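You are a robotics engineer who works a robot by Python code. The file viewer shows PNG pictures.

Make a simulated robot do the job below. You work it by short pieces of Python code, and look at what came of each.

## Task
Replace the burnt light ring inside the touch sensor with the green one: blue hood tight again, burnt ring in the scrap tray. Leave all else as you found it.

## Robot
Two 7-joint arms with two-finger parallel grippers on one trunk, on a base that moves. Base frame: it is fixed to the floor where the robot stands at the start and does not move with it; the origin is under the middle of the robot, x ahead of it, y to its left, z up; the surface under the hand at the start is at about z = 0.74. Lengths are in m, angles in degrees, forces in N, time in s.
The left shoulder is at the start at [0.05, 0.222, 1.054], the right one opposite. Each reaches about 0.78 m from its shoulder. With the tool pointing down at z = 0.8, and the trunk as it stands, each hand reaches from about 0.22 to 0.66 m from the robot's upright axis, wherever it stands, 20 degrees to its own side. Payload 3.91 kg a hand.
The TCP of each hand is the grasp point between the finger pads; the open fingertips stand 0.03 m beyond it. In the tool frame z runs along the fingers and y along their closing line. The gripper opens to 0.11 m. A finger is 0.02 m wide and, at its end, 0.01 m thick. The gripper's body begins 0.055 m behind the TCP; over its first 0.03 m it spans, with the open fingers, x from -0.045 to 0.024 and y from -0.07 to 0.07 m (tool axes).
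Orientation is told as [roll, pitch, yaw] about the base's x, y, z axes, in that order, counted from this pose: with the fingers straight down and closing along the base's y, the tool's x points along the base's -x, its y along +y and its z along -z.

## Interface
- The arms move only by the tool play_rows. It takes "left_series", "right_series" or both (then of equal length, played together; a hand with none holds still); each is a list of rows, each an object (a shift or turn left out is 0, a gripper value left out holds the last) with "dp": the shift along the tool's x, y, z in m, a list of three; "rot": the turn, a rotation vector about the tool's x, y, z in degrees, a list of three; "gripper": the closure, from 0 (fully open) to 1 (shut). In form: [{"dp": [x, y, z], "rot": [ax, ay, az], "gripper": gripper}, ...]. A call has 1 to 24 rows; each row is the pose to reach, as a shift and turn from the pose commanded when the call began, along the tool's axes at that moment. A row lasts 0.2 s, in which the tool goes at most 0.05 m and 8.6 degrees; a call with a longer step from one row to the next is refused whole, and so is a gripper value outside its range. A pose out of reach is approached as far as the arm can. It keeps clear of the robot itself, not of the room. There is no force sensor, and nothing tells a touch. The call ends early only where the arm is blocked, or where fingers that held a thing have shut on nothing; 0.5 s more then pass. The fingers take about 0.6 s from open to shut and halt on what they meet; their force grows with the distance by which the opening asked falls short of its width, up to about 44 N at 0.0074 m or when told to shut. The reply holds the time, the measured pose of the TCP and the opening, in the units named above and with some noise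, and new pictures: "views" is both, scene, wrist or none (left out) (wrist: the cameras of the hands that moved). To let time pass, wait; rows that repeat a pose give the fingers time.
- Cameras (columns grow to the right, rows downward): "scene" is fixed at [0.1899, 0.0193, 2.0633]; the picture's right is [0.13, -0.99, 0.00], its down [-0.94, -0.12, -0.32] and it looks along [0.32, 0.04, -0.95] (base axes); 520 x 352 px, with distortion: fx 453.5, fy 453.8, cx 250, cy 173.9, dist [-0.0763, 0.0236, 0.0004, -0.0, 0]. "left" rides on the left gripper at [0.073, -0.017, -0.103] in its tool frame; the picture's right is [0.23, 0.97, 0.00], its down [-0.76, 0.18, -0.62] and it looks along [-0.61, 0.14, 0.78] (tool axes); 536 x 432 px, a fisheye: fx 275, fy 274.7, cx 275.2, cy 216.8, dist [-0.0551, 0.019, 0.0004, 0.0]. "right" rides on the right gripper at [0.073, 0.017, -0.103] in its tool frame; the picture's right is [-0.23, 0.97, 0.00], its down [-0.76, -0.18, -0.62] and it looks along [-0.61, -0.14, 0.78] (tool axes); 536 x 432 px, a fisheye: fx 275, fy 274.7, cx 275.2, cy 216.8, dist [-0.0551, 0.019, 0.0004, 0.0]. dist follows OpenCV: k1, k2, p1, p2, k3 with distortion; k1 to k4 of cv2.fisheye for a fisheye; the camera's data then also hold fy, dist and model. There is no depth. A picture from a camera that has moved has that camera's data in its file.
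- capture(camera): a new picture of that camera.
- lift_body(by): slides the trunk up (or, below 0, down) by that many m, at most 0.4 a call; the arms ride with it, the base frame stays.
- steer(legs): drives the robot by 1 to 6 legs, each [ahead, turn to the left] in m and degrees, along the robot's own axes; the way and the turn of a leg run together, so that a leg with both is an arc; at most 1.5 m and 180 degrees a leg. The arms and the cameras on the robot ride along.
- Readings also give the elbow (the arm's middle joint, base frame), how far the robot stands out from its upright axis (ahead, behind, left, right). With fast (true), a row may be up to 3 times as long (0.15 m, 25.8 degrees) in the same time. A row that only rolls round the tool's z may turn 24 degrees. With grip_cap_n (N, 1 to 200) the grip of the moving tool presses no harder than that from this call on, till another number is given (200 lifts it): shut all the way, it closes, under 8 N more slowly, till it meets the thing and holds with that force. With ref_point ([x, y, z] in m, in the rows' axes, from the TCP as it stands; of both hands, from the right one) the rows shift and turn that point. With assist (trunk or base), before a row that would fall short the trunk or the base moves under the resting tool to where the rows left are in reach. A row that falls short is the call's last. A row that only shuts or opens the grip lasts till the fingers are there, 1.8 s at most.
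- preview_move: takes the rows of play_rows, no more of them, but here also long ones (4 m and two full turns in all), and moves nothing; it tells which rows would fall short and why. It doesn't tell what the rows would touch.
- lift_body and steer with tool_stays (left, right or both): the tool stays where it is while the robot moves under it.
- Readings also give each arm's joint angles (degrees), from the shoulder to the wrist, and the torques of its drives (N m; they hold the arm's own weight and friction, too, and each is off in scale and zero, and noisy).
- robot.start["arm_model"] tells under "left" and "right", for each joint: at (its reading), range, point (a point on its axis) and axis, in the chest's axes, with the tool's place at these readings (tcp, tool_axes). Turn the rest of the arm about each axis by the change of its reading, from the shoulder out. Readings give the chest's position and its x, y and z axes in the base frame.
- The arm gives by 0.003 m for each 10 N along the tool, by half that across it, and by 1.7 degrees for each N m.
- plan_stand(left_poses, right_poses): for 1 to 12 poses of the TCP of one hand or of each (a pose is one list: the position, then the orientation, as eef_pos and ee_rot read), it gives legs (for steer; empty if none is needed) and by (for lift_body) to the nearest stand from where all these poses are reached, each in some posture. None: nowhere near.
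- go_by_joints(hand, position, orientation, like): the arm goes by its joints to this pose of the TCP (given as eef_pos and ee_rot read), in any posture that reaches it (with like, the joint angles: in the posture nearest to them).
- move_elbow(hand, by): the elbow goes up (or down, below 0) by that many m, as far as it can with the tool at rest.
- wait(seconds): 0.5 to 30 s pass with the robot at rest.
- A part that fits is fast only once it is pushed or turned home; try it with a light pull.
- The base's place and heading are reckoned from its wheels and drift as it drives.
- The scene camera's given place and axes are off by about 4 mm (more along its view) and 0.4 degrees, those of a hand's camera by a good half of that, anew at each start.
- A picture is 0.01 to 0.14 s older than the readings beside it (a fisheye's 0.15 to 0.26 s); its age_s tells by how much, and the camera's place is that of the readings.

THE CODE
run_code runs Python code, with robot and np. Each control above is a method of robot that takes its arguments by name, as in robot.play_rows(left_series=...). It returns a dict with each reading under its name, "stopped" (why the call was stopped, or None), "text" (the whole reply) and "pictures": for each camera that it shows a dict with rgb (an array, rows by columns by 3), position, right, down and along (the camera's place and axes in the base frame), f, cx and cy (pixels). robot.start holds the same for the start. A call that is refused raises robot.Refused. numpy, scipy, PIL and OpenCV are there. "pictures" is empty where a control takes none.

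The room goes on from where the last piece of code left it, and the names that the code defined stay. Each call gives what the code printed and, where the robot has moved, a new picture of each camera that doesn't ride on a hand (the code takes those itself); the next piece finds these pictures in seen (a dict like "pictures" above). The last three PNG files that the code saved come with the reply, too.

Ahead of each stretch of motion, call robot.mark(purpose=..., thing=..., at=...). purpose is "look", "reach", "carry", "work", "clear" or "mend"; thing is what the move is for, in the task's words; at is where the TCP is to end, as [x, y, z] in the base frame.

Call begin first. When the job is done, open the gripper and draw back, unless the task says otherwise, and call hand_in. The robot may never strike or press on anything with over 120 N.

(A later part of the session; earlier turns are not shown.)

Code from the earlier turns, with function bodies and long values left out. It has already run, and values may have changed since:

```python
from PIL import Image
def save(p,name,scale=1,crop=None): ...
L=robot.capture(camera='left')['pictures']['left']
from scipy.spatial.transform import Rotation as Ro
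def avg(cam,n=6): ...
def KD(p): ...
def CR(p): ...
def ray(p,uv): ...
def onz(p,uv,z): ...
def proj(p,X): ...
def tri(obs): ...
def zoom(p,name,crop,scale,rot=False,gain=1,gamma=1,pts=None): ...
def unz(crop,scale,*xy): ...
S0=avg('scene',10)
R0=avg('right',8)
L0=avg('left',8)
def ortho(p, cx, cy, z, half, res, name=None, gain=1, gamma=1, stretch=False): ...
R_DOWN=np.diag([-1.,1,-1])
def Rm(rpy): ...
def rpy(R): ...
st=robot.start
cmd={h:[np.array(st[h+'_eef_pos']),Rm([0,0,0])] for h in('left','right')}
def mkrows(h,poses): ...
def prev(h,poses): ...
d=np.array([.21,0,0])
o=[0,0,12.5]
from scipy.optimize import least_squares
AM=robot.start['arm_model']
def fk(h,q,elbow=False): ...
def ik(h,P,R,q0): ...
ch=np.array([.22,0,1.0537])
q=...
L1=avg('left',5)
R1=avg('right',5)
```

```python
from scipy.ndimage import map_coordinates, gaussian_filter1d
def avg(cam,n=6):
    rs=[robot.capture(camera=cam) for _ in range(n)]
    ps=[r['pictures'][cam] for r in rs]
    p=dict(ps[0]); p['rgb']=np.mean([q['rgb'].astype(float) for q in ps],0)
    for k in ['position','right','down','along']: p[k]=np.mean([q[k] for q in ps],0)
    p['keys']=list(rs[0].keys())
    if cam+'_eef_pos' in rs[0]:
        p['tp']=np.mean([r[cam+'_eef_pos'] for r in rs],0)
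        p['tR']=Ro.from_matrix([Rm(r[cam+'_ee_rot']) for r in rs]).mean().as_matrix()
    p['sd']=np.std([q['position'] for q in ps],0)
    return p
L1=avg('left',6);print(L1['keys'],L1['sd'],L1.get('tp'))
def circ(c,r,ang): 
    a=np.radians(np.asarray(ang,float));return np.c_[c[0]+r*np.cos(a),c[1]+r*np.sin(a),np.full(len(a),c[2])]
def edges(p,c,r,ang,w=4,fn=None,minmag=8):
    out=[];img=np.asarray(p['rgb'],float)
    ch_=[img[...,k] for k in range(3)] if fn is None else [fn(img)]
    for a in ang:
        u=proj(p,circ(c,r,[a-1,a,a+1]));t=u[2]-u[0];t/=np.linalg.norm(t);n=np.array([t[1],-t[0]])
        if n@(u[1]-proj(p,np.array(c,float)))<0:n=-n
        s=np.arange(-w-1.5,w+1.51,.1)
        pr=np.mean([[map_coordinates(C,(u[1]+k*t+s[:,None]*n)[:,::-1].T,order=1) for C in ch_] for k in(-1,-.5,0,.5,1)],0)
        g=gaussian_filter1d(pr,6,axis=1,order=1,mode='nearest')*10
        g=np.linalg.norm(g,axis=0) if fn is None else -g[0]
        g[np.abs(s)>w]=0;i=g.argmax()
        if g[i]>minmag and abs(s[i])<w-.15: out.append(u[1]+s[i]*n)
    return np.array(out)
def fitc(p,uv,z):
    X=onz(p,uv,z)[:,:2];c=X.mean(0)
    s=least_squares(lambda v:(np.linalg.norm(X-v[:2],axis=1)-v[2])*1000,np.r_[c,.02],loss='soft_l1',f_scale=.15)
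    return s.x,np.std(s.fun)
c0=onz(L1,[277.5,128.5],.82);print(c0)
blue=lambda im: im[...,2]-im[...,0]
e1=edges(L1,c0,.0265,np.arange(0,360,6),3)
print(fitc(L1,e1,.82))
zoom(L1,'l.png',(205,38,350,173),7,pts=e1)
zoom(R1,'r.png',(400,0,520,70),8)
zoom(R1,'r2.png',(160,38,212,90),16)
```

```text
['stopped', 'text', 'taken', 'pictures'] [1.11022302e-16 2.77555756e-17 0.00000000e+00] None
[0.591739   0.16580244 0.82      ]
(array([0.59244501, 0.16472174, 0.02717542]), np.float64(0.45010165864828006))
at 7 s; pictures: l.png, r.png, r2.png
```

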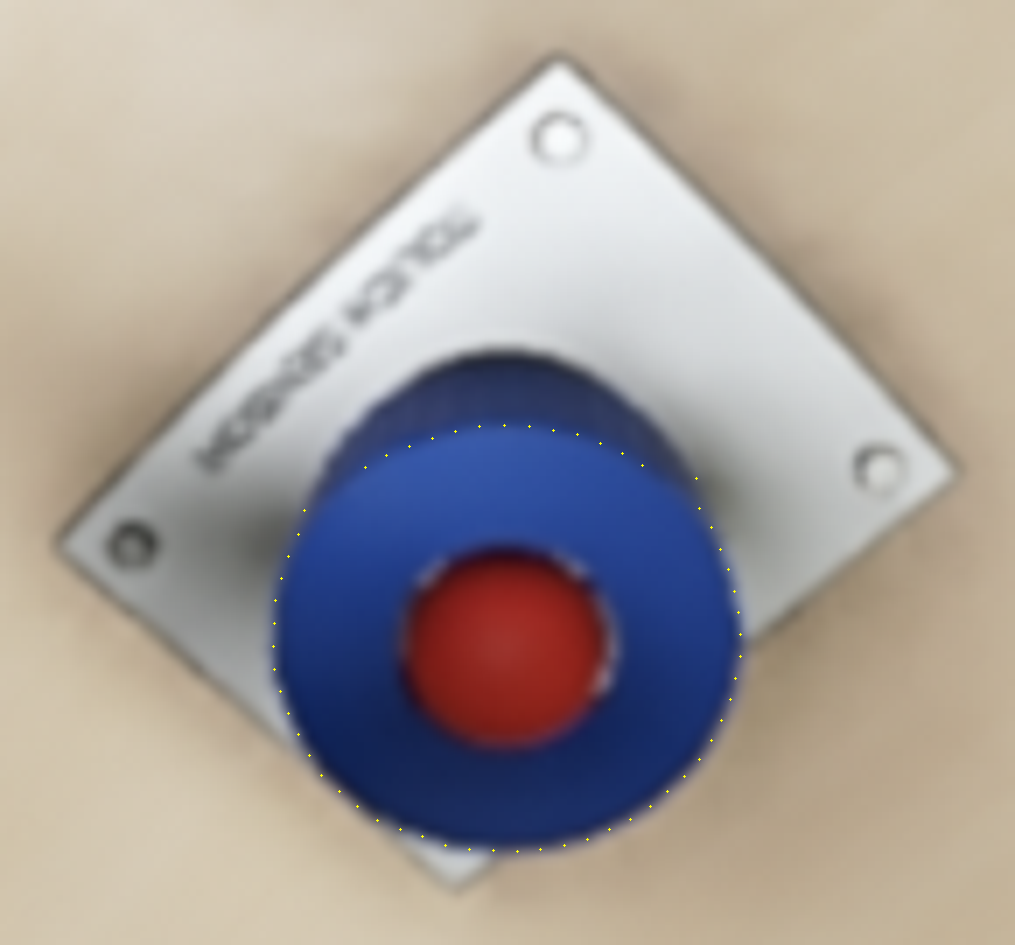

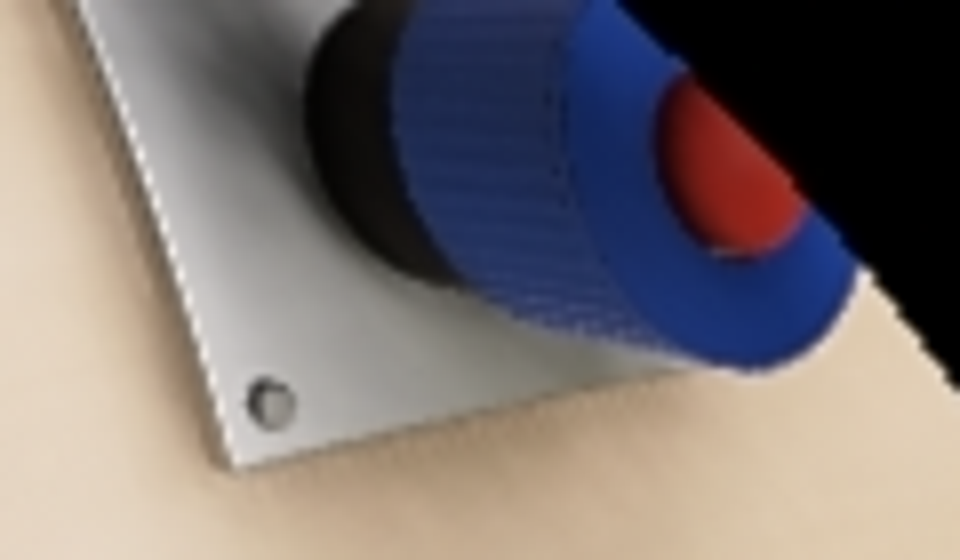

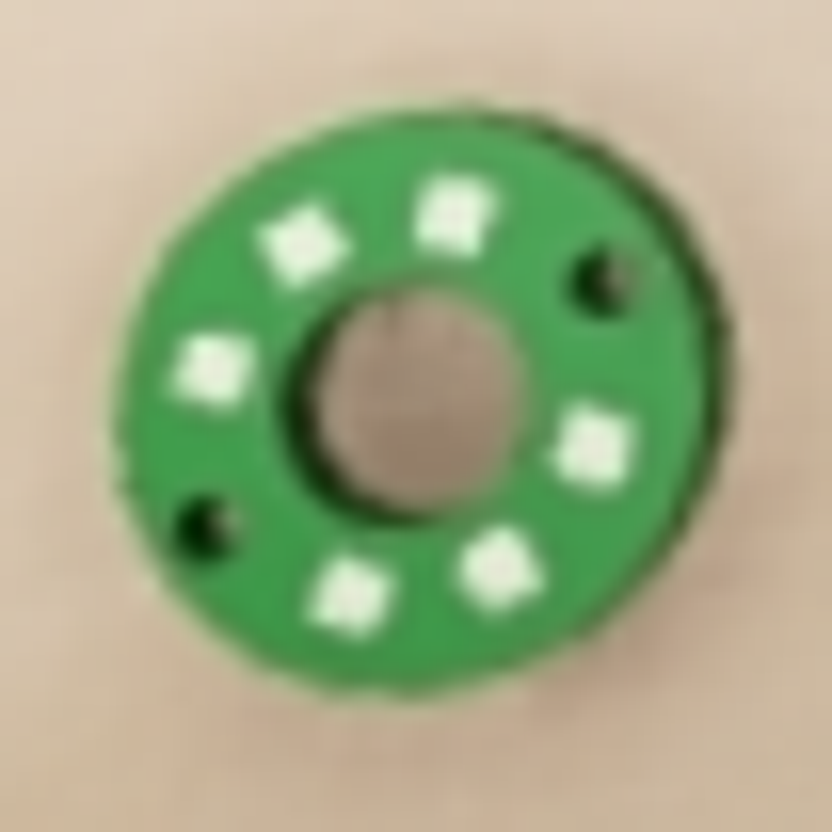

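```python
v,_=fitc(L1,e1,.82);X=onz(L1,e1,.82)[:,:2]-v[:2]
print(np.c_[np.degrees(np.arctan2(X[:,1],X[:,0])),np.linalg.norm(X,axis=1)*1000].round(1)[::3].tolist())
c1=(205,38)
scL1=unz(c1,7,559,138,132,545,880,469) # NL, NR, FL
for z in(.745,.75):
    a=onz(L1,scL1,z);print(a.round(4),np.linalg.norm(a[0]-a[1]),np.linalg.norm(a[0]-a[2]),(a[1]+a[2])/2,np.degrees(np.arctan2(*(a[2]-a[0])[1::-1])),np.degrees(np.arctan2(*(a[0]-a[1])[1::-1]))-90)
print('ring',tri([(R0,unz((212,185),14,405,443.5)),(R1,unz((160,38),16,403.5,405))]))
print(onz(R1,unz((160,38),16,602,280,205,530),.748))
print('FR',onz(R1,unz((400,0),8,272,403),.745))
a=ortho(L1,.594,.164,.82,.04,.0001);b=ortho(R1,.607,-.153,.748,.04,.0001)
Image.fromarray(np.hstack([a,b])).save('l.png')
pts=np.vstack([proj(R1,circ([.5925,.1645,z],r_,np.arange(0,360,6))) for z,r_ in[(.82,.027),(.78,.027),(.745,.023)]])
zoom(R1,'r.png',(400,0,520,70),8,pts=pts)
```

```text
[[2.1, 27.1], [20.4, 27.1], [38.6, 27.1], [56.5, 27.3], [74.1, 27.2], [91.5, 27.8], [114.3, 27.1], [131.5, 27.2], [148.8, 27.1], [166.1, 26.8], [-176.4, 27.2], [-146.8, 27.4], [-128.5, 27.0], [-109.9, 27.0], [-91.1, 27.3], [-72.3, 27.5], [-53.6, 27.0], [-35.0, 26.9], [-16.4, 27.2]]
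[[0.55   0.2001 0.745 ]
 [0.5698 0.1109 0.745 ]
 [0.6193 0.2155 0.745 ]] 0.09139228484987685 0.07104155945465443 [0.59456761 0.16320236 0.745     ] 12.591370740013364 12.55648938815493
[[0.5495 0.2002 0.75  ]
 [0.5691 0.1125 0.75  ]
 [0.6177 0.2154 0.75  ]] 0.08979563417115784 0.06980044206376244 [0.59336622 0.16393433 0.75      ] 12.59137074001335 12.55648938815493
ring (array([ 0.60292738, -0.15150179,  0.75436216]), [array([-0.6,  0.2]), array([ 0.7, -0.3])])
[[ 0.59915268 -0.13837884  0.748     ]
 [ 0.60645975 -0.17135669  0.748     ]]
FR [0.63433181 0.13000977 0.745     ]
at 7 s; pictures: l.png, r.png
```

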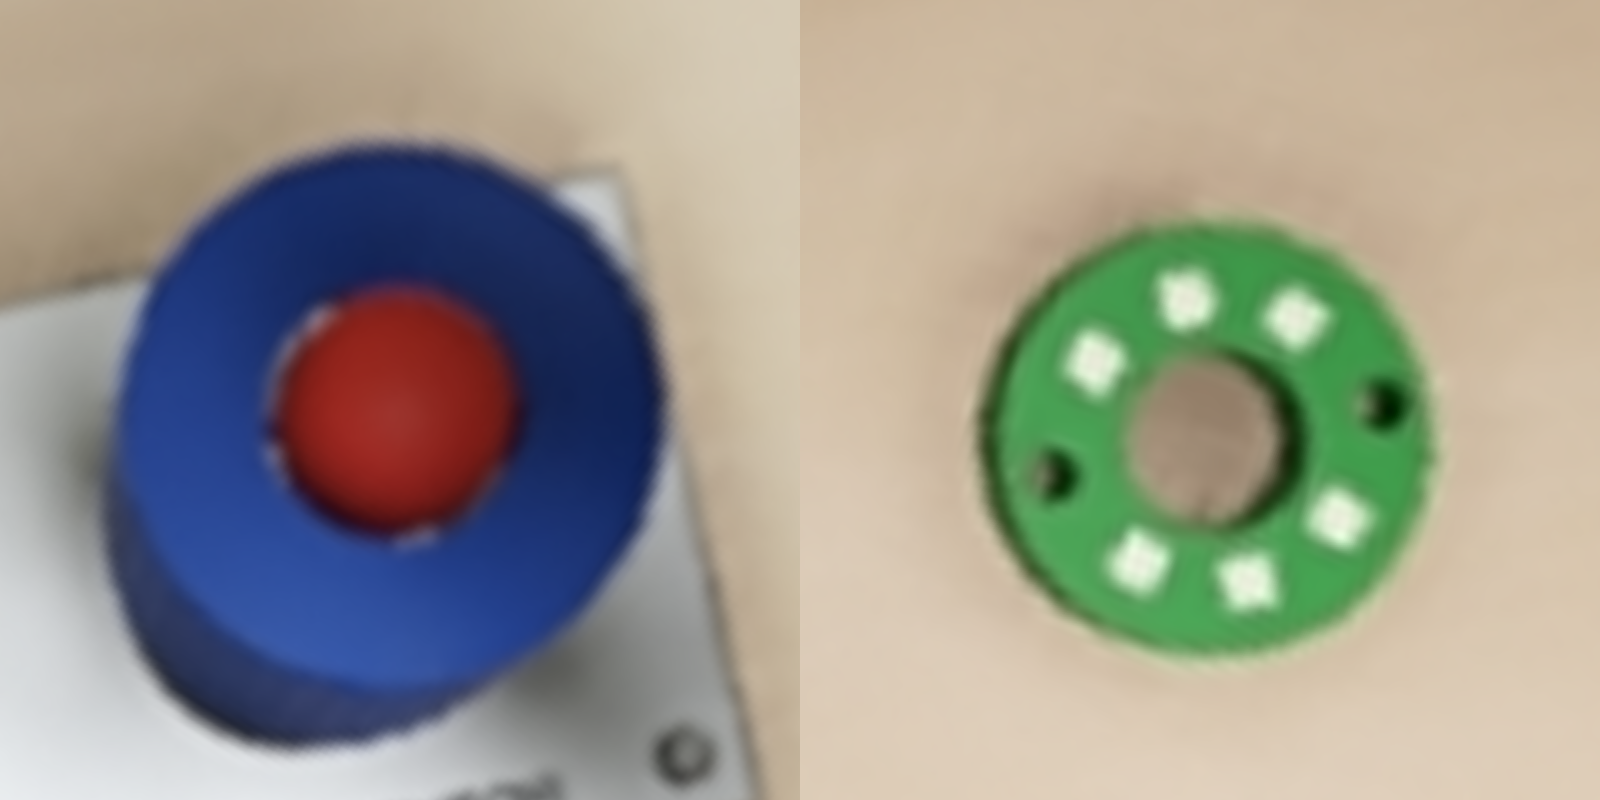

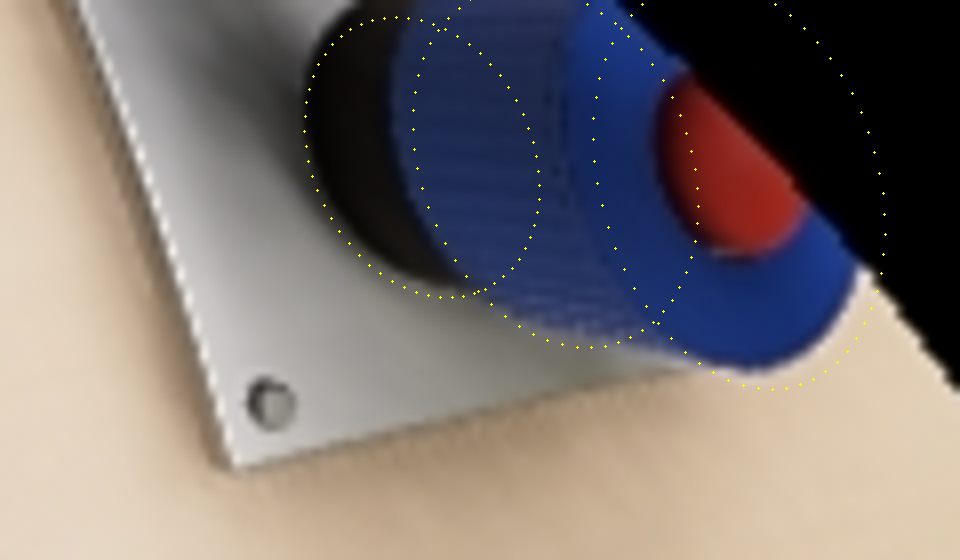

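```python
from scipy.interpolate import PchipInterpolator
ST={'left':np.array([.5898,.1655,.930,0,0,-44.85,.11]),'right':np.array([.6756,-.0684,.9461,0,0,.1,.11])}
def sync():
    for h in ST: cmd[h]=[ST[h][:3].copy(),Rm(ST[h][3:6])]
sync()
def W(p,yaw,g,roll=0,pitch=0): return np.r_[p,roll,pitch,yaw,g].astype(float)
def path(a,wps,n,ease=.6,wrot=.0025):
    P=np.array([a]+list(wps),float);dd=np.diff(P,axis=0)
    d=np.maximum.reduce([np.linalg.norm(dd[:,:3],axis=1),np.linalg.norm(dd[:,3:6],axis=1)*wrot,np.full(len(dd),1e-4)])
    s=np.r_[0,np.cumsum(d)]/d.sum();t=np.arange(1,n+1)/n;t=(1-ease)*t+ease*(3*t*t-2*t**3)
    return list(PchipInterpolator(s,P,axis=0)(np.clip(t,0,1)))
LAST={};LOG=[]
def rows_of(h,seq):
    rows=mkrows(h,[(w[:3],Rm(w[3:6]),w[6]) for w in seq]);pv=np.zeros(3)
    for r in rows:
        v=np.array(r['rot']);n=np.linalg.norm(v)
        if n>1e-6:
            alt=v-360*v/n
            if np.linalg.norm(alt-pv)<np.linalg.norm(v-pv): v=alt
        pv=v;r['rot']=[round(float(x),5) for x in v];r['dp']=[round(float(x),6) for x in r['dp']]
    return rows
def play(left=None,right=None,preview=False,**kw):
    seqs={h:s for h,s in(('left',left),('right',right)) if s is not None}
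    n=max(len(s) for s in seqs.values())
    seqs={h:list(s)+[s[-1]]*(n-len(s)) for h,s in seqs.items()}
    a={h+'_series':rows_of(h,s) for h,s in seqs.items()}
    if preview: r=robot.preview_move(**a);print(r['text']);return r
    r=robot.play_rows(**a,**kw);LAST.update(r)
    for h,s in seqs.items(): ST[h]=np.array(s[-1],float)
    sync();LOG.append(({h:ST[h].copy() for h in ST},{k:v for k,v in r.items() if k!='pictures'}))
    if r['stopped']: print('STOPPED',r['text'])
    for h in seqs:
        print(h,'t',r['time_s'],'cmd',ST[h].round(4).tolist(),'\n  meas',r[h+'_eef_pos'],r[h+'_ee_rot'],'w',r[h+'_grip_width'],'err mm',((np.array(r[h+'_eef_pos'])-ST[h][:3])*1000).round(1),'\n  q',r[h+'_joint angles'],'tau',r[h+'_joint torques'])
    return r
C=np.array([.5937,.1638])
robot.mark(purpose='reach',thing='blue hood',at=[C[0],C[1],.815])
lp=path(ST['left'],[W([*C,.865],-225,.08)],10,ease=.5)
rp=path(ST['right'],[W([.565,-.07,.895],12.5,.064)],10)
try:
    r=play(lp,rp)
    L2=avg('left',5);R2=avg('right',5);save(L2,'l.png',2);save(R2,'r.png',2)
except robot.Refused as e: print('refused',e)
```

```text
refused row 1 steps farther than a row can; nothing moved
at 7 s; pictures: scene
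```

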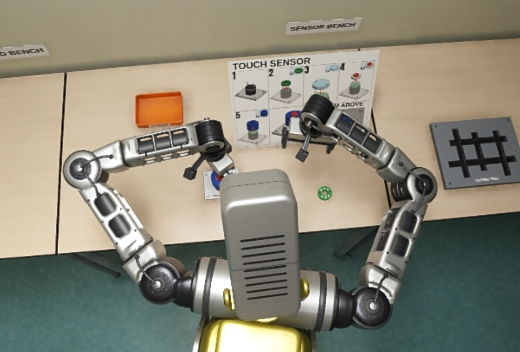

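```python
lp=path(ST['left'],[W([*C,.865],-225,.08)],23,ease=.15)
rp=path(ST['right'],[W([.565,-.07,.895],12.5,.064)],10)
try:
    r=play(lp,rp)
    L2=avg('left',5);R2=avg('right',5);save(L2,'l.png',2);save(R2,'r.png',2)
except robot.Refused as e: print('refused',e)
```

```text
left t 11.9 cmd [0.5937, 0.1638, 0.865, 0.0, 0.0, -225.0, 0.08] 
  meas [0.5937, 0.1627, 0.8642] [0.1, 0.1, 134.8] w 0.0788 err mm [ 0.  -1.1 -0.8] 
  q [93.2, 47.7, -93.5, 118.7, 91.3, -87.8, -154.4] tau [11.38, -0.03, 5.92, 0.6, 0.08, -0.06, 0.18]
right t 11.9 cmd [0.565, -0.07, 0.895, 0.0, 0.0, 12.5, 0.064] 
  meas [0.5664, -0.0712, 0.8935] [-0.1, -0.2, 12.7] w 0.064 err mm [ 1.4 -1.2 -1.5] 
  q [90.0, 30.6, -83.8, 117.8, -87.3, 95.5, -105.3] tau [9.03, 0.61, 5.2, -0.98, 0.03, 0.04, 0.03]
at 12 s; pictures: scene, l.png, r.png
```

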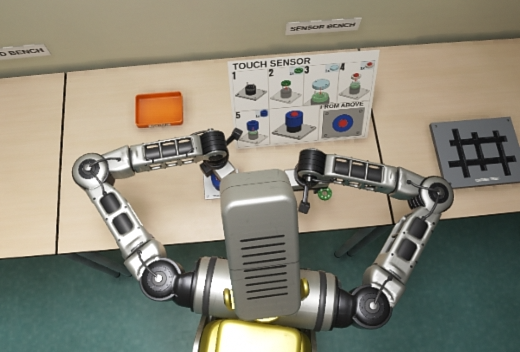

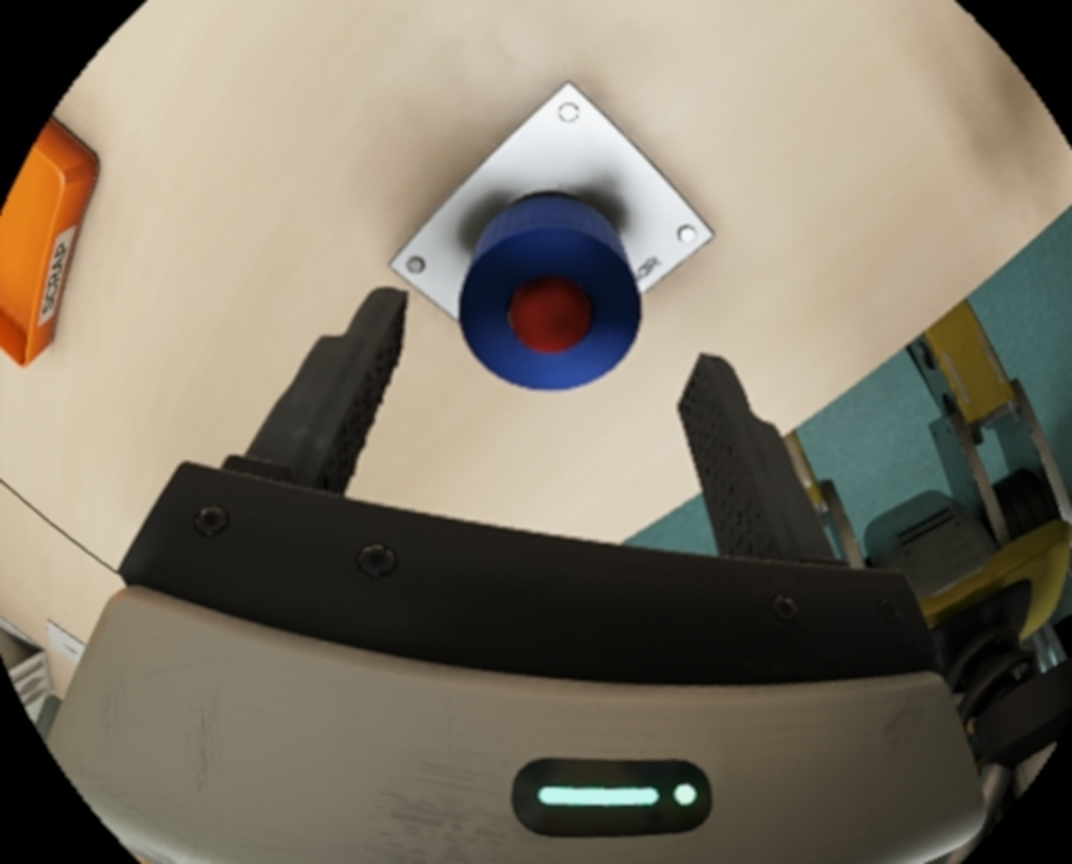

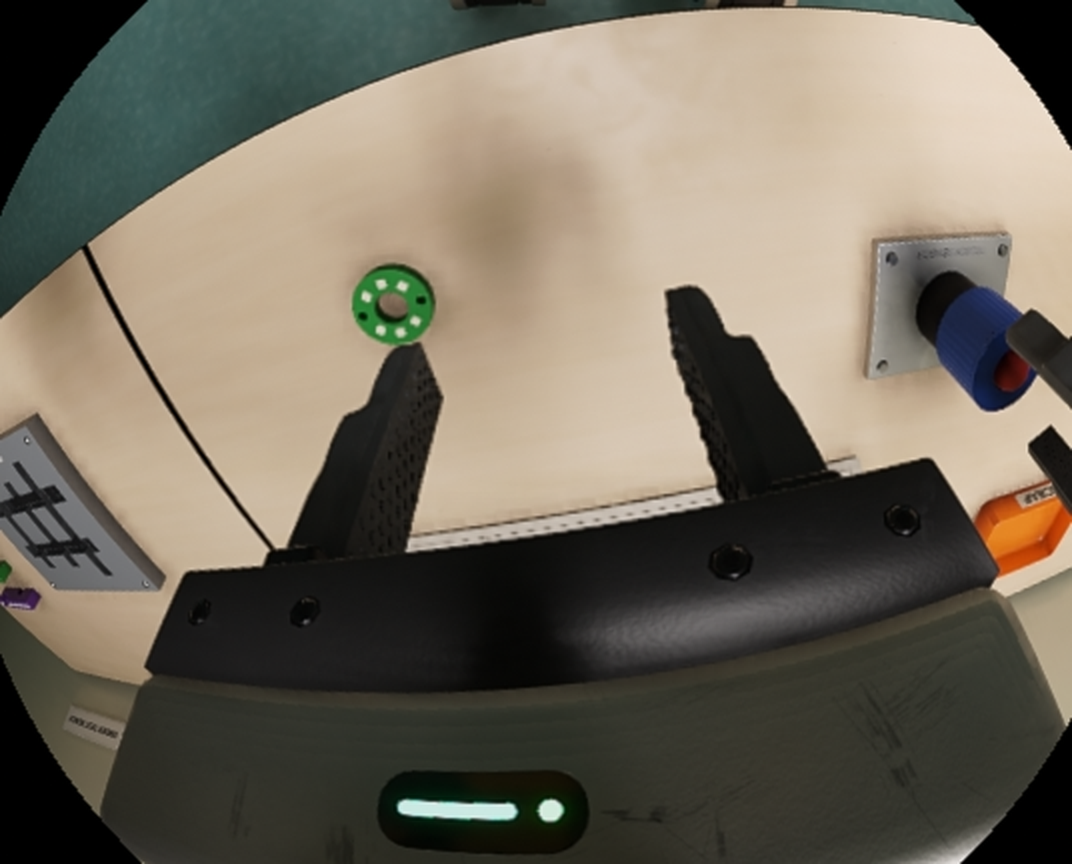

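```python
e1=edges(L1,[.5937,.1639,.815],.0277,np.arange(0,360,6),2)
c0=onz(L2,[275,156],.815)
e2=edges(L2,c0,.0275,np.arange(0,360,6),3);v,s=fitc(L2,e2,.815)
e2=edges(L2,[v[0],v[1],.815],v[2],np.arange(0,360,6),1.5)
for z in(.812,.815,.818):print(z,fitc(L1,e1,z),fitc(L2,e2,z))
zoom(L2,'l.png',(190,35,365,200),6,pts=e2)
zoom(R2,'r.png',(425,108,536,215),9)
zoom(L2,'l2.png',(150,130,400,280),5,gamma=.6)
```

```text
0.812 (array([0.59497011, 0.16317898, 0.02820325]), np.float64(0.23033469348201585)) (array([0.59375933, 0.163708  , 0.02860859]), np.float64(0.1344813854371844))
0.815 (array([0.59402343, 0.16375278, 0.02781743]), np.float64(0.22718014148773152)) (array([0.59499462, 0.16293595, 0.02805227]), np.float64(0.1318663547243318))
0.818 (array([0.59307675, 0.16432658, 0.0274316 ]), np.float64(0.22402560950644376)) (array([0.59622992, 0.16216391, 0.02749597]), np.float64(0.12925137845924764))
at 12 s; pictures: l.png, r.png, l2.png
```

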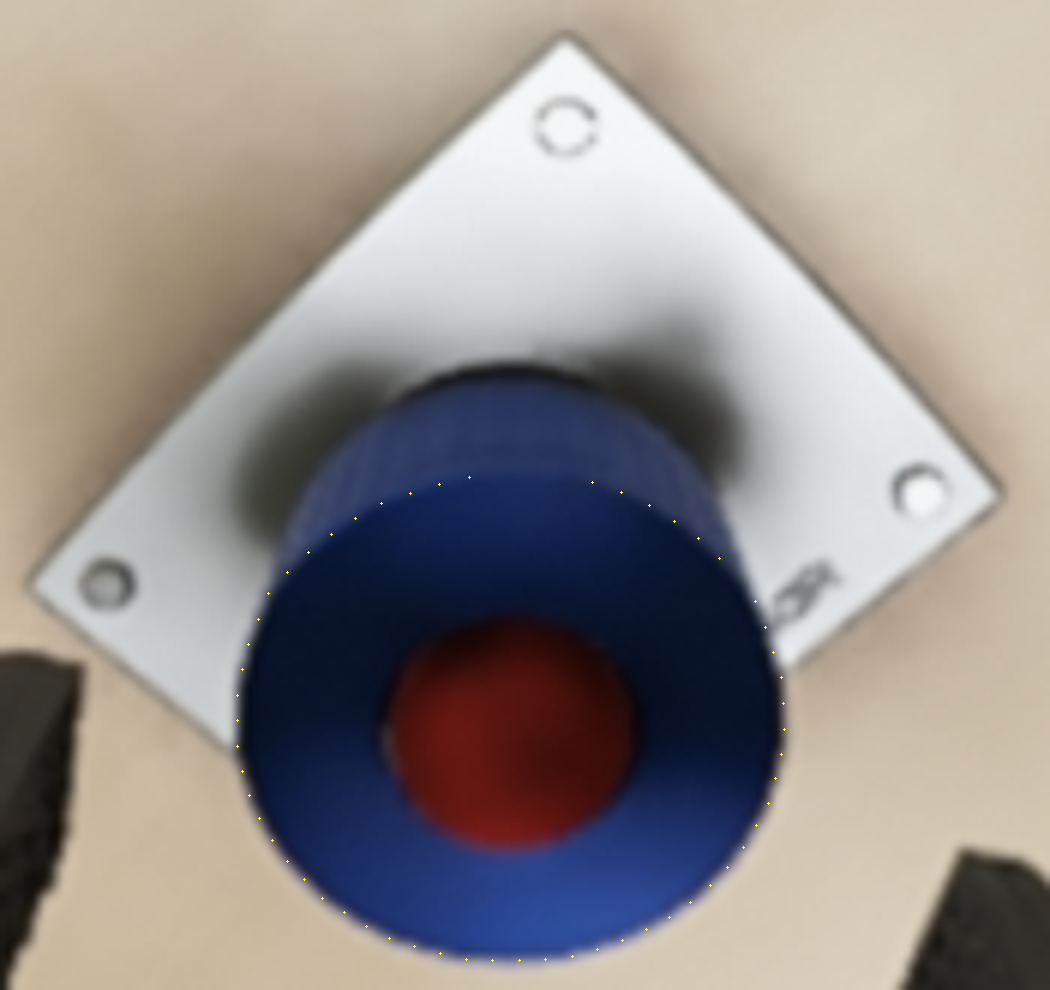

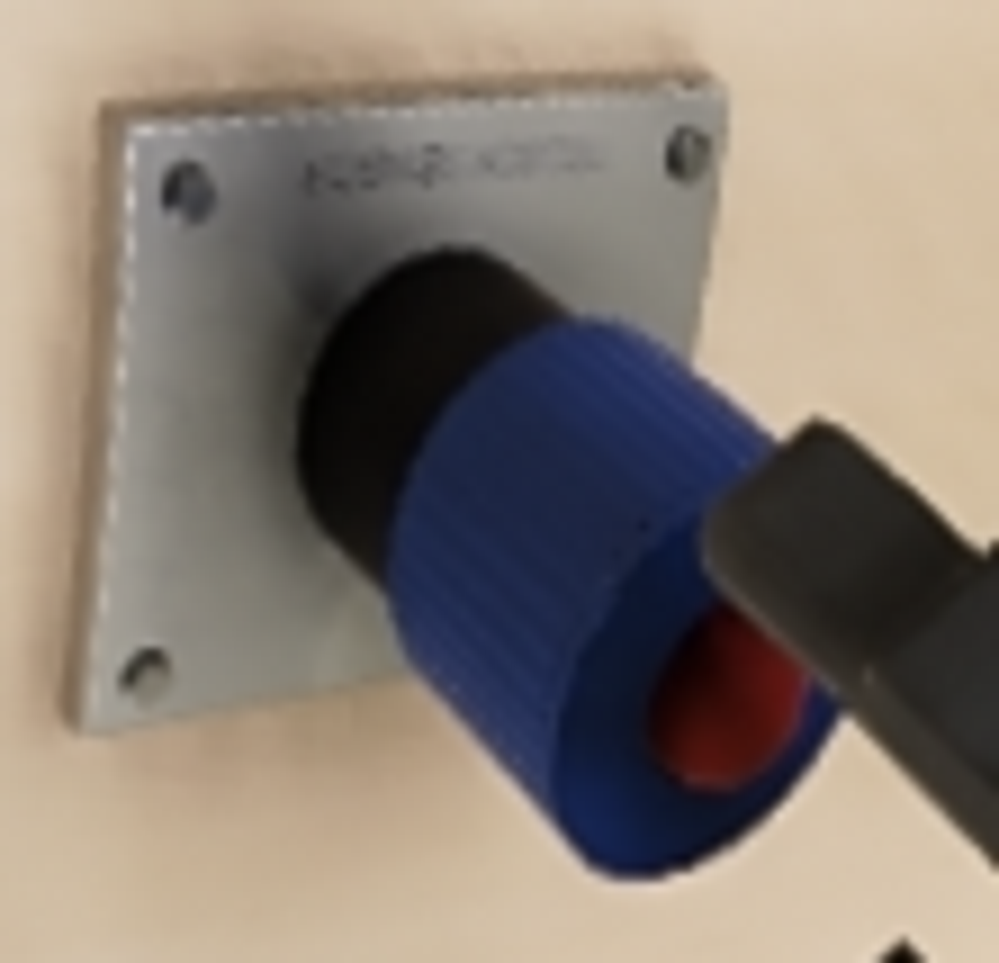

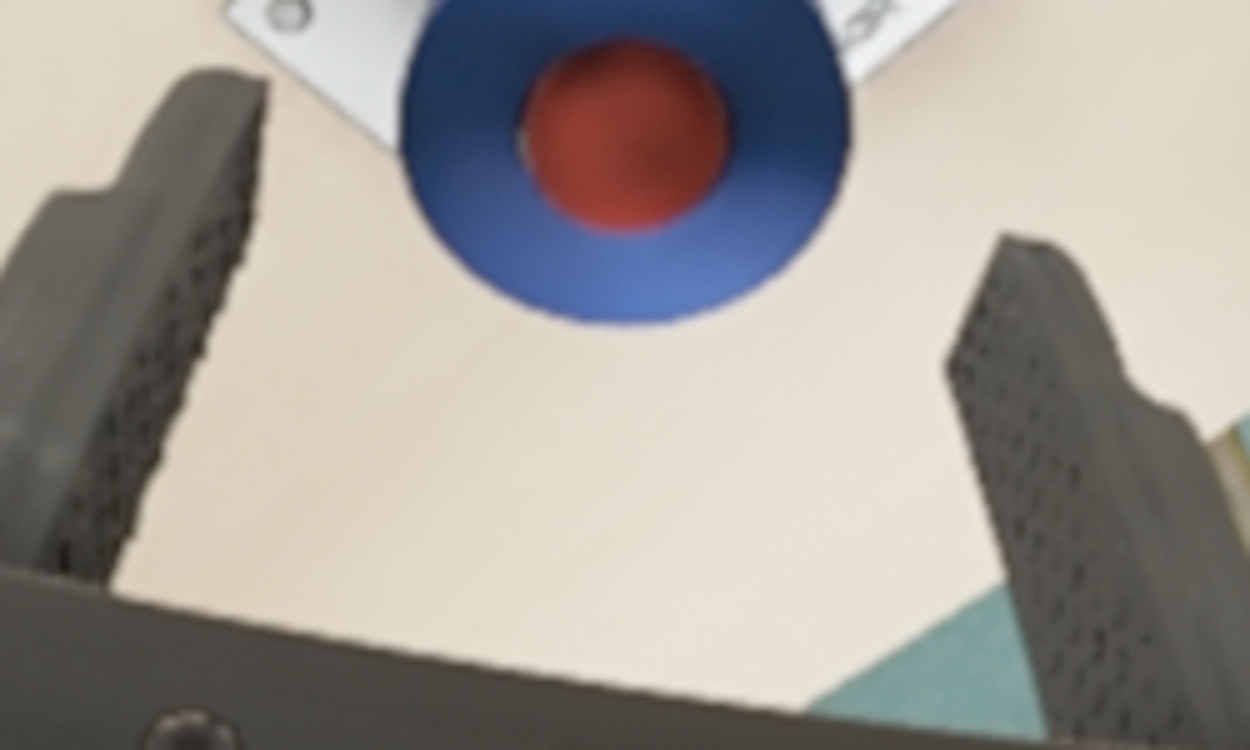

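```python
def corr(p,d):
    q=dict(p);R=CR(p);q['position']=p['position']+R@(np.array(d[:3])/1000)
    R2_=R@Ro.from_rotvec(d[3:6],degrees=True).as_matrix();q['right'],q['down'],q['along']=R2_.T;return q
# nominal camera in tool frame
CT={}
for h,p in(('left',L0),('right',R0)):
    tR=Rm(st[h+'_ee_rot']);CT[h]=(tR.T@(p['position']-st[h+'_eef_pos']),tR.T@CR(p))
print(CT)
def toolpose(p,h):
    R=CR(p)@CT[h][1].T;return p['position']-R@CT[h][0],R
def intool(p,h):
    q=dict(p);q['position']=CT[h][0];q['right'],q['down'],q['along']=CT[h][1].T;return q
SC={'NL':(-.035,.045),'NR':(-.035,-.045),'FL':(.035,.045),'FR':(.035,-.045)}
OBS=[('left',L1,dict(zip(['NL','NR','FL'],scL1)),e1),
     ('left',L2,dict(zip(['FR','FL','NR'],unz((190,35),6,566,127,107,585,921,491))),e2),
     ('right',R2,dict(zip(['NR','NL','FR'],unz((425,108),9,189,192,688,155,146,673))),None),
     ('right',R1,{'FR':unz((400,0),8,272,403)},None)]
def rot2(a): a=np.radians(a);return np.array([[np.cos(a),-np.sin(a)],[np.sin(a),np.cos(a)]])
def res(v):
    out=[];D={'left':v[6:12],'right':v[12:18]}
    for h,p,sc,e in OBS:
        q=corr(p,D[h])
        for k,uv in sc.items(): out+=list((proj(q,np.r_[v[:2]/1000+rot2(v[2])@SC[k],v[3]/1000])-uv)/.3)
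        if e is not None: out+=list((np.linalg.norm(onz(q,e,v[4]/1000)[:,:2]*1000-v[:2],axis=1)-v[5])/.6)
    out+=list(v[6:18]/np.tile([2.2,2.2,2.5,.23,.23,.23],2));return np.array(out)
s=least_squares(res,np.r_[594,163.5,12.5,749,814,28,np.zeros(12)]);V=s.x
print(V.round(2));print(np.sqrt(np.diag(np.linalg.inv(s.jac.T@s.jac))).round(2));print(s.fun[:6].round(1),s.fun[-20:].round(1))
DC={'left':V[6:12],'right':V[12:18]}
ft=unz((150,130),5,268,79,1003,233,946,368)
print(onz(intool(L2,'left'),ft,.03)*1000);print(onz(corr(intool(L2,'left'),DC['left']),ft,.03)*1000)
print(toolpose(L2,'left')[0],rpy(toolpose(L2,'left')[1]))
```

```text
{'left': (array([ 0.0735    , -0.01687974, -0.1029707 ]), array([[ 2.27417082e-01, -7.60995062e-01, -6.07591957e-01],
       [ 9.73797070e-01,  1.77169750e-01,  1.42583820e-01],
       [-8.58667668e-04, -6.24097264e-01,  7.81346189e-01]])), 'right': (array([ 0.0724    ,  0.01717695, -0.10137017]), array([[-0.22711066, -0.7620617 , -0.60636846],
       [ 0.97386648, -0.17631134, -0.14317258],
       [ 0.0021967 , -0.62303794,  0.78218853]]))}
[ 5.9464e+02  1.6333e+02  1.2580e+01  7.5126e+02  8.1766e+02  2.7660e+01
 -1.8000e-01  1.5200e+00  2.5000e-01 -3.0000e-02 -4.0000e-02  2.2000e-01
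  1.8400e+00  1.6400e+00  2.9900e+00 -1.4000e-01 -9.0000e-02  2.1000e-01]
[0.11 0.09 0.18 1.79 1.8  0.12 0.46 1.29 1.47 0.19 0.14 0.15 1.   1.4
 1.59 0.18 0.19 0.15]
[-0.4 -0.7 -0.4  0.9  0.8 -0.5] [-0.2 -0.6 -0.7 -0.3 -0.   0.7  0.9  0.4 -0.1  0.7  0.1 -0.1 -0.2  1.
  0.8  0.7  1.2 -0.6 -0.4  0.9]
[[  9.0981389  -41.35379826  30.        ]
 [  8.86482016  42.4586558   30.        ]
 [-10.80941777  42.65001231  30.        ]]
[[  7.49101064 -41.31021898  30.        ]
 [  6.89115019  43.01617519  30.        ]
 [-12.91183738  43.14169484  30.        ]]
[0.59365156 0.16386777 0.86310321] [3.15732945e-02 1.83924682e-01 1.34905256e+02]
at 12 s; pictures: none, as the robot has not moved
```

```python
np.set_printoptions(suppress=True,linewidth=150)
RD=[('left',L0,st['left_eef_pos'],st['left_ee_rot']),('left',L1,[.5898,.1649,.9299],[-.2,-.1,-44.8]),('left',L2,[.5937,.1627,.8642],[.1,.1,134.8]),
('right',R0,st['right_eef_pos'],st['right_ee_rot']),('right',R1,[.6756,-.0684,.9461],[.1,0,.1]),('right',R2,[.5664,-.0712,.8935],[-.1,-.2,12.7])]
for h,p,P,o in RD:
    tR=Rm(o);print(h,(tR.T@(p['position']-P)*1000).round(1),Ro.from_matrix(tR.T@CR(p)@CT[h][1].T).as_rotvec(degrees=True).round(2))
print(robot.capture(camera='left')['text'])
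print(L['position'],L0['position'])
zoom(L1,'l2.png',(150,130,400,280),5,gamma=.6)
zoom(R0,'r.png',(150,125,400,225),5,gamma=.6)
zoom(R2,'r2.png',(150,125,400,225),5,gamma=.6)
```

```text
left [  73.5  -16.9 -103. ] [0. 0. 0.]
left [  73.6  -16.9 -101.4] [0.04 0.17 0.07]
left [  72.5  -17.7 -102. ] [ 0.07  0.08 -0.11]
right [  72.4   17.2 -101.4] [0. 0. 0.]
right [  73.8   16.2 -101.7] [ 0.07 -0.03 -0.06]
right [  73.5   16.7 -102.4] [-0.15  0.08 -0.03]
taken
[0.3225 0.3149 1.0328] [0.3225 0.3149 1.0328]
at 12 s; pictures: l2.png, r.png, r2.png
```

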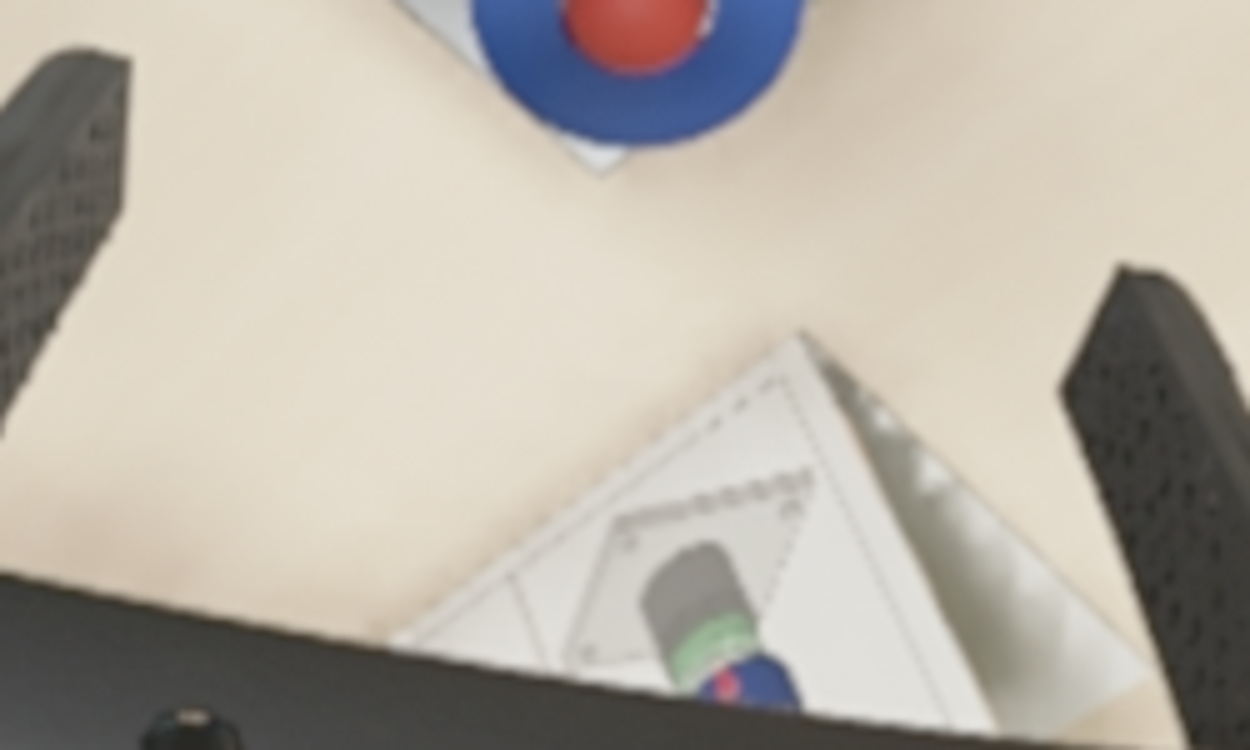

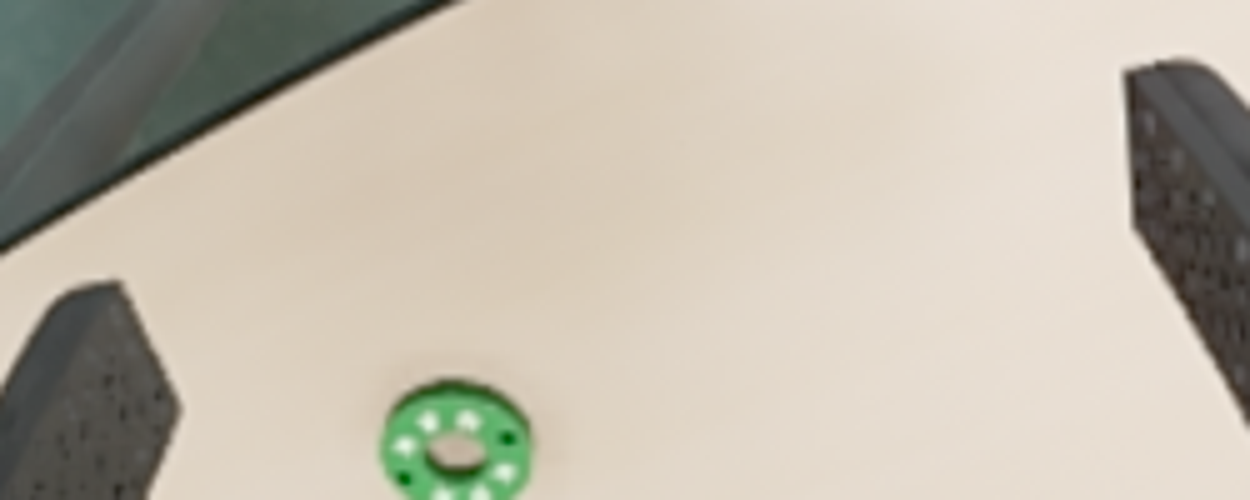

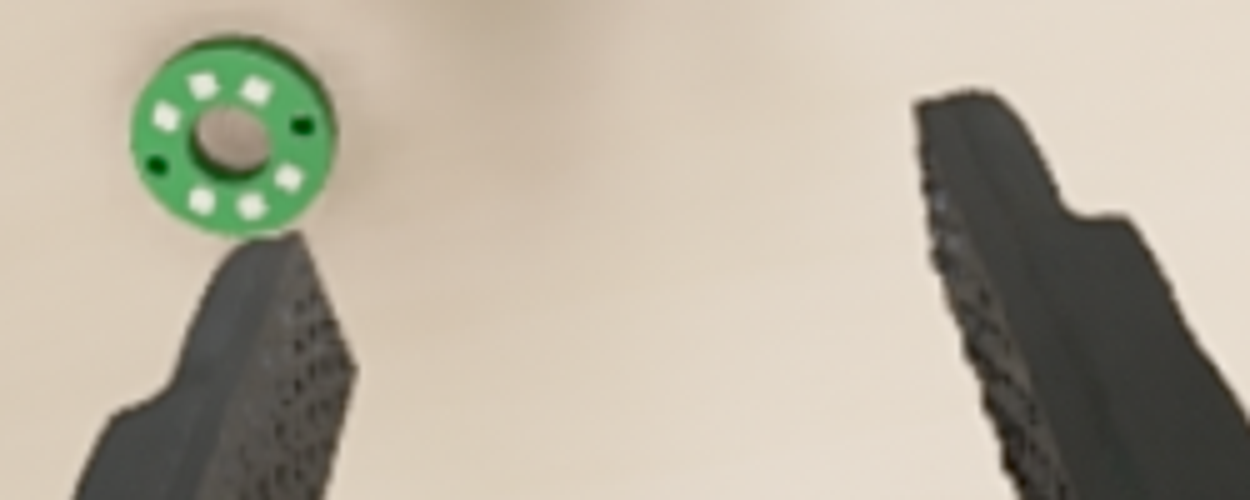

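```python
for h in CT:
    a=[(Rm(o).T@(p['position']-P),Rm(o).T@CR(p)) for hh,p,P,o in RD if hh==h]
    CT[h]=(np.array([.0731,-.017 if h=='left' else .017,-.1026]),Ro.from_matrix([x[1] for x in a]).mean().as_matrix())
def setpose(p,h,P,o):
    p['h']=h;p['tp']=np.array(P,float);p['tR']=Rm(o);p.setdefault('raw',(p['position'].copy(),CR(p)))
    p['position']=p['tp']+p['tR']@CT[h][0];p['right'],p['down'],p['along']=(p['tR']@CT[h][1]).T;return p
for h,p,P,o in RD:setpose(p,h,P,o)
def shot(h,n=5):
    p=avg(h,n);p['w']=LAST[h+'_grip_width'];return setpose(p,h,LAST[h+'_eef_pos'],LAST[h+'_ee_rot'])
def cc(p): return corr(p,DC[p['h']])
def ct(p): return corr(intool(p,p['h']),DC[p['h']])
# fingertip corners: (hand,pic,width,[(sx,sy,uv)])
FT=[('left',L2,.0788,[(1,-1,ft[0]),(1,1,ft[1]),(-1,1,ft[2])]),
('left',L1,.1101,list(zip([1,-1,1,-1],[-1,-1,1,1],unz((150,130),5,132,58,123,212,1120,262,1059,388)))),
('right',R0,.1099,list(zip([1,-1,1,-1],[-1,-1,1,1],unz((150,125),5,119,279,182,409,1123,71,1133,226)))),
('right',R2,.064,list(zip([1,-1,1],[-1,-1,1],unz((150,125),5,299,231,358,370,914,102))))]
for h,p,w,l in FT: print(h,w,(onz(intool(p,h),np.array([x[2] for x in l]),.03)*1000)[:,:2].round(1).tolist())
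def res(v,ftw=1):
    out=[];D={'left':v[6:12],'right':v[12:18]}
    for h,p,sc,e in OBS:
        q=corr(p,D[h])
        for k,uv in sc.items(): out+=list((proj(q,np.r_[v[:2]/1000+rot2(v[2])@SC[k],v[3]/1000])-uv)/.3)
        if e is not None: out+=list((np.linalg.norm(onz(q,e,v[4]/1000)[:,:2]*1000-v[:2],axis=1)-v[5])/.6)
    for h,p,w,l in FT:
        q=corr(intool(p,h),D[h])
        for sx,sy,uv in l: out+=list(ftw*(proj(q,np.array([sx*v[18],sy*(w*500+v[19]),v[20]])/1000)-uv)/.4)
    out+=list(v[6:18]/np.tile([2.2,2.2,2.5,.23,.23,.23],2))+[(v[20]-30)/3,(v[18]-10)/1,v[19]/2];return np.array(out)
for ftw in(0,1):
    s=least_squares(res,np.r_[594,163.5,12.5,749,814,28,np.zeros(12),10,0,30],args=(ftw,));V=s.x
    print(V.round(2),s.cost);print(np.sqrt(np.diag(np.linalg.inv(s.jac.T@s.jac))).round(2))
print(s.fun[-51:].round(1))
DC={'left':V[6:12],'right':V[12:18]}
```

```text
left 0.0788 [[9.1, -41.5], [8.9, 42.0], [-10.7, 42.2]]
left 0.1101 [[9.1, -57.1], [-10.7, -57.3], [9.1, 57.7], [-10.0, 57.7]]
right 0.1099 [[10.7, -59.5], [-9.0, -59.5], [10.7, 57.0], [-9.1, 57.2]]
right 0.064 [[10.8, -35.6], [-8.9, -35.3], [10.9, 33.4]]
[595.04 162.53  12.91 751.76 817.93  27.73  -0.75   0.96   0.21  -0.07   0.1   -0.01   0.66   1.93   2.65  -0.34   0.04  -0.06  10.     0.    30.  ] 9.743536128490591
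[0.11 0.09 0.18 1.79 1.8  0.12 0.46 1.29 1.47 0.19 0.14 0.15 1.   1.4  1.59 0.18 0.19 0.15 1.   2.   3.  ]
[595.   162.46  12.86 751.15 817.32  27.75  -0.1    0.56   0.55  -0.09  -0.06  -0.01   1.4    0.42   3.18  -0.44  -0.06   0.03   9.56   1.22  26.92] 18.759521874738326
[0.09 0.08 0.13 1.55 1.5  0.1  0.31 1.   1.22 0.14 0.1  0.08 0.3  0.97 1.23 0.13 0.1  0.07 0.08 0.19 1.49]
[ 0.2 -0.2  0.7 -0.   0.1  0.7 -1.5  0.3  1.4  0.3  0.2 -0.7 -0.5 -0.9 -0.2  0.2  0.5 -0.7  1.3  0.4  0.5  1.6  0.2 -0.4  0.6 -0.4  0.7 -0.4 -0.3
 -0.2  0.   0.1 -0.7  0.4 -0.   0.5 -0.   0.3  0.2 -0.4 -0.3 -0.   0.6  0.2  1.3 -1.9 -0.3  0.1 -1.  -0.4  0.6]
at 12 s; pictures: none, as the robot has not moved
```

```python
C=np.array([.5950,.1625]);CL=C+[0,.0010]
robot.mark(purpose='reach',thing='blue hood',at=[*C,.815])
lp=path(ST['left'],[W([*CL,.816],-225,.07)],4)+[W([*CL,.816],-225,0)]
r=play(lp)
L3=shot('left');R3=shot('right')
zoom(L3,'l.png',(150,30,400,280),4);zoom(R3,'r.png',(425,108,536,215),9)
```

```text
left t 13.9 cmd [0.595, 0.1635, 0.816, 0.0, 0.0, -225.0, 0.0] 
  meas [0.5936, 0.1634, 0.8156] [0.0, 0.0, 134.9] w 0.0547 err mm [-1.4 -0.1 -0.4] 
  q [87.5, 47.1, -96.6, 117.6, 84.5, -83.3, -154.3] tau [10.87, 0.42, 5.91, 1.3, 0.05, 0.0, 0.14]
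at 14 s; pictures: scene, l.png, r.png
```

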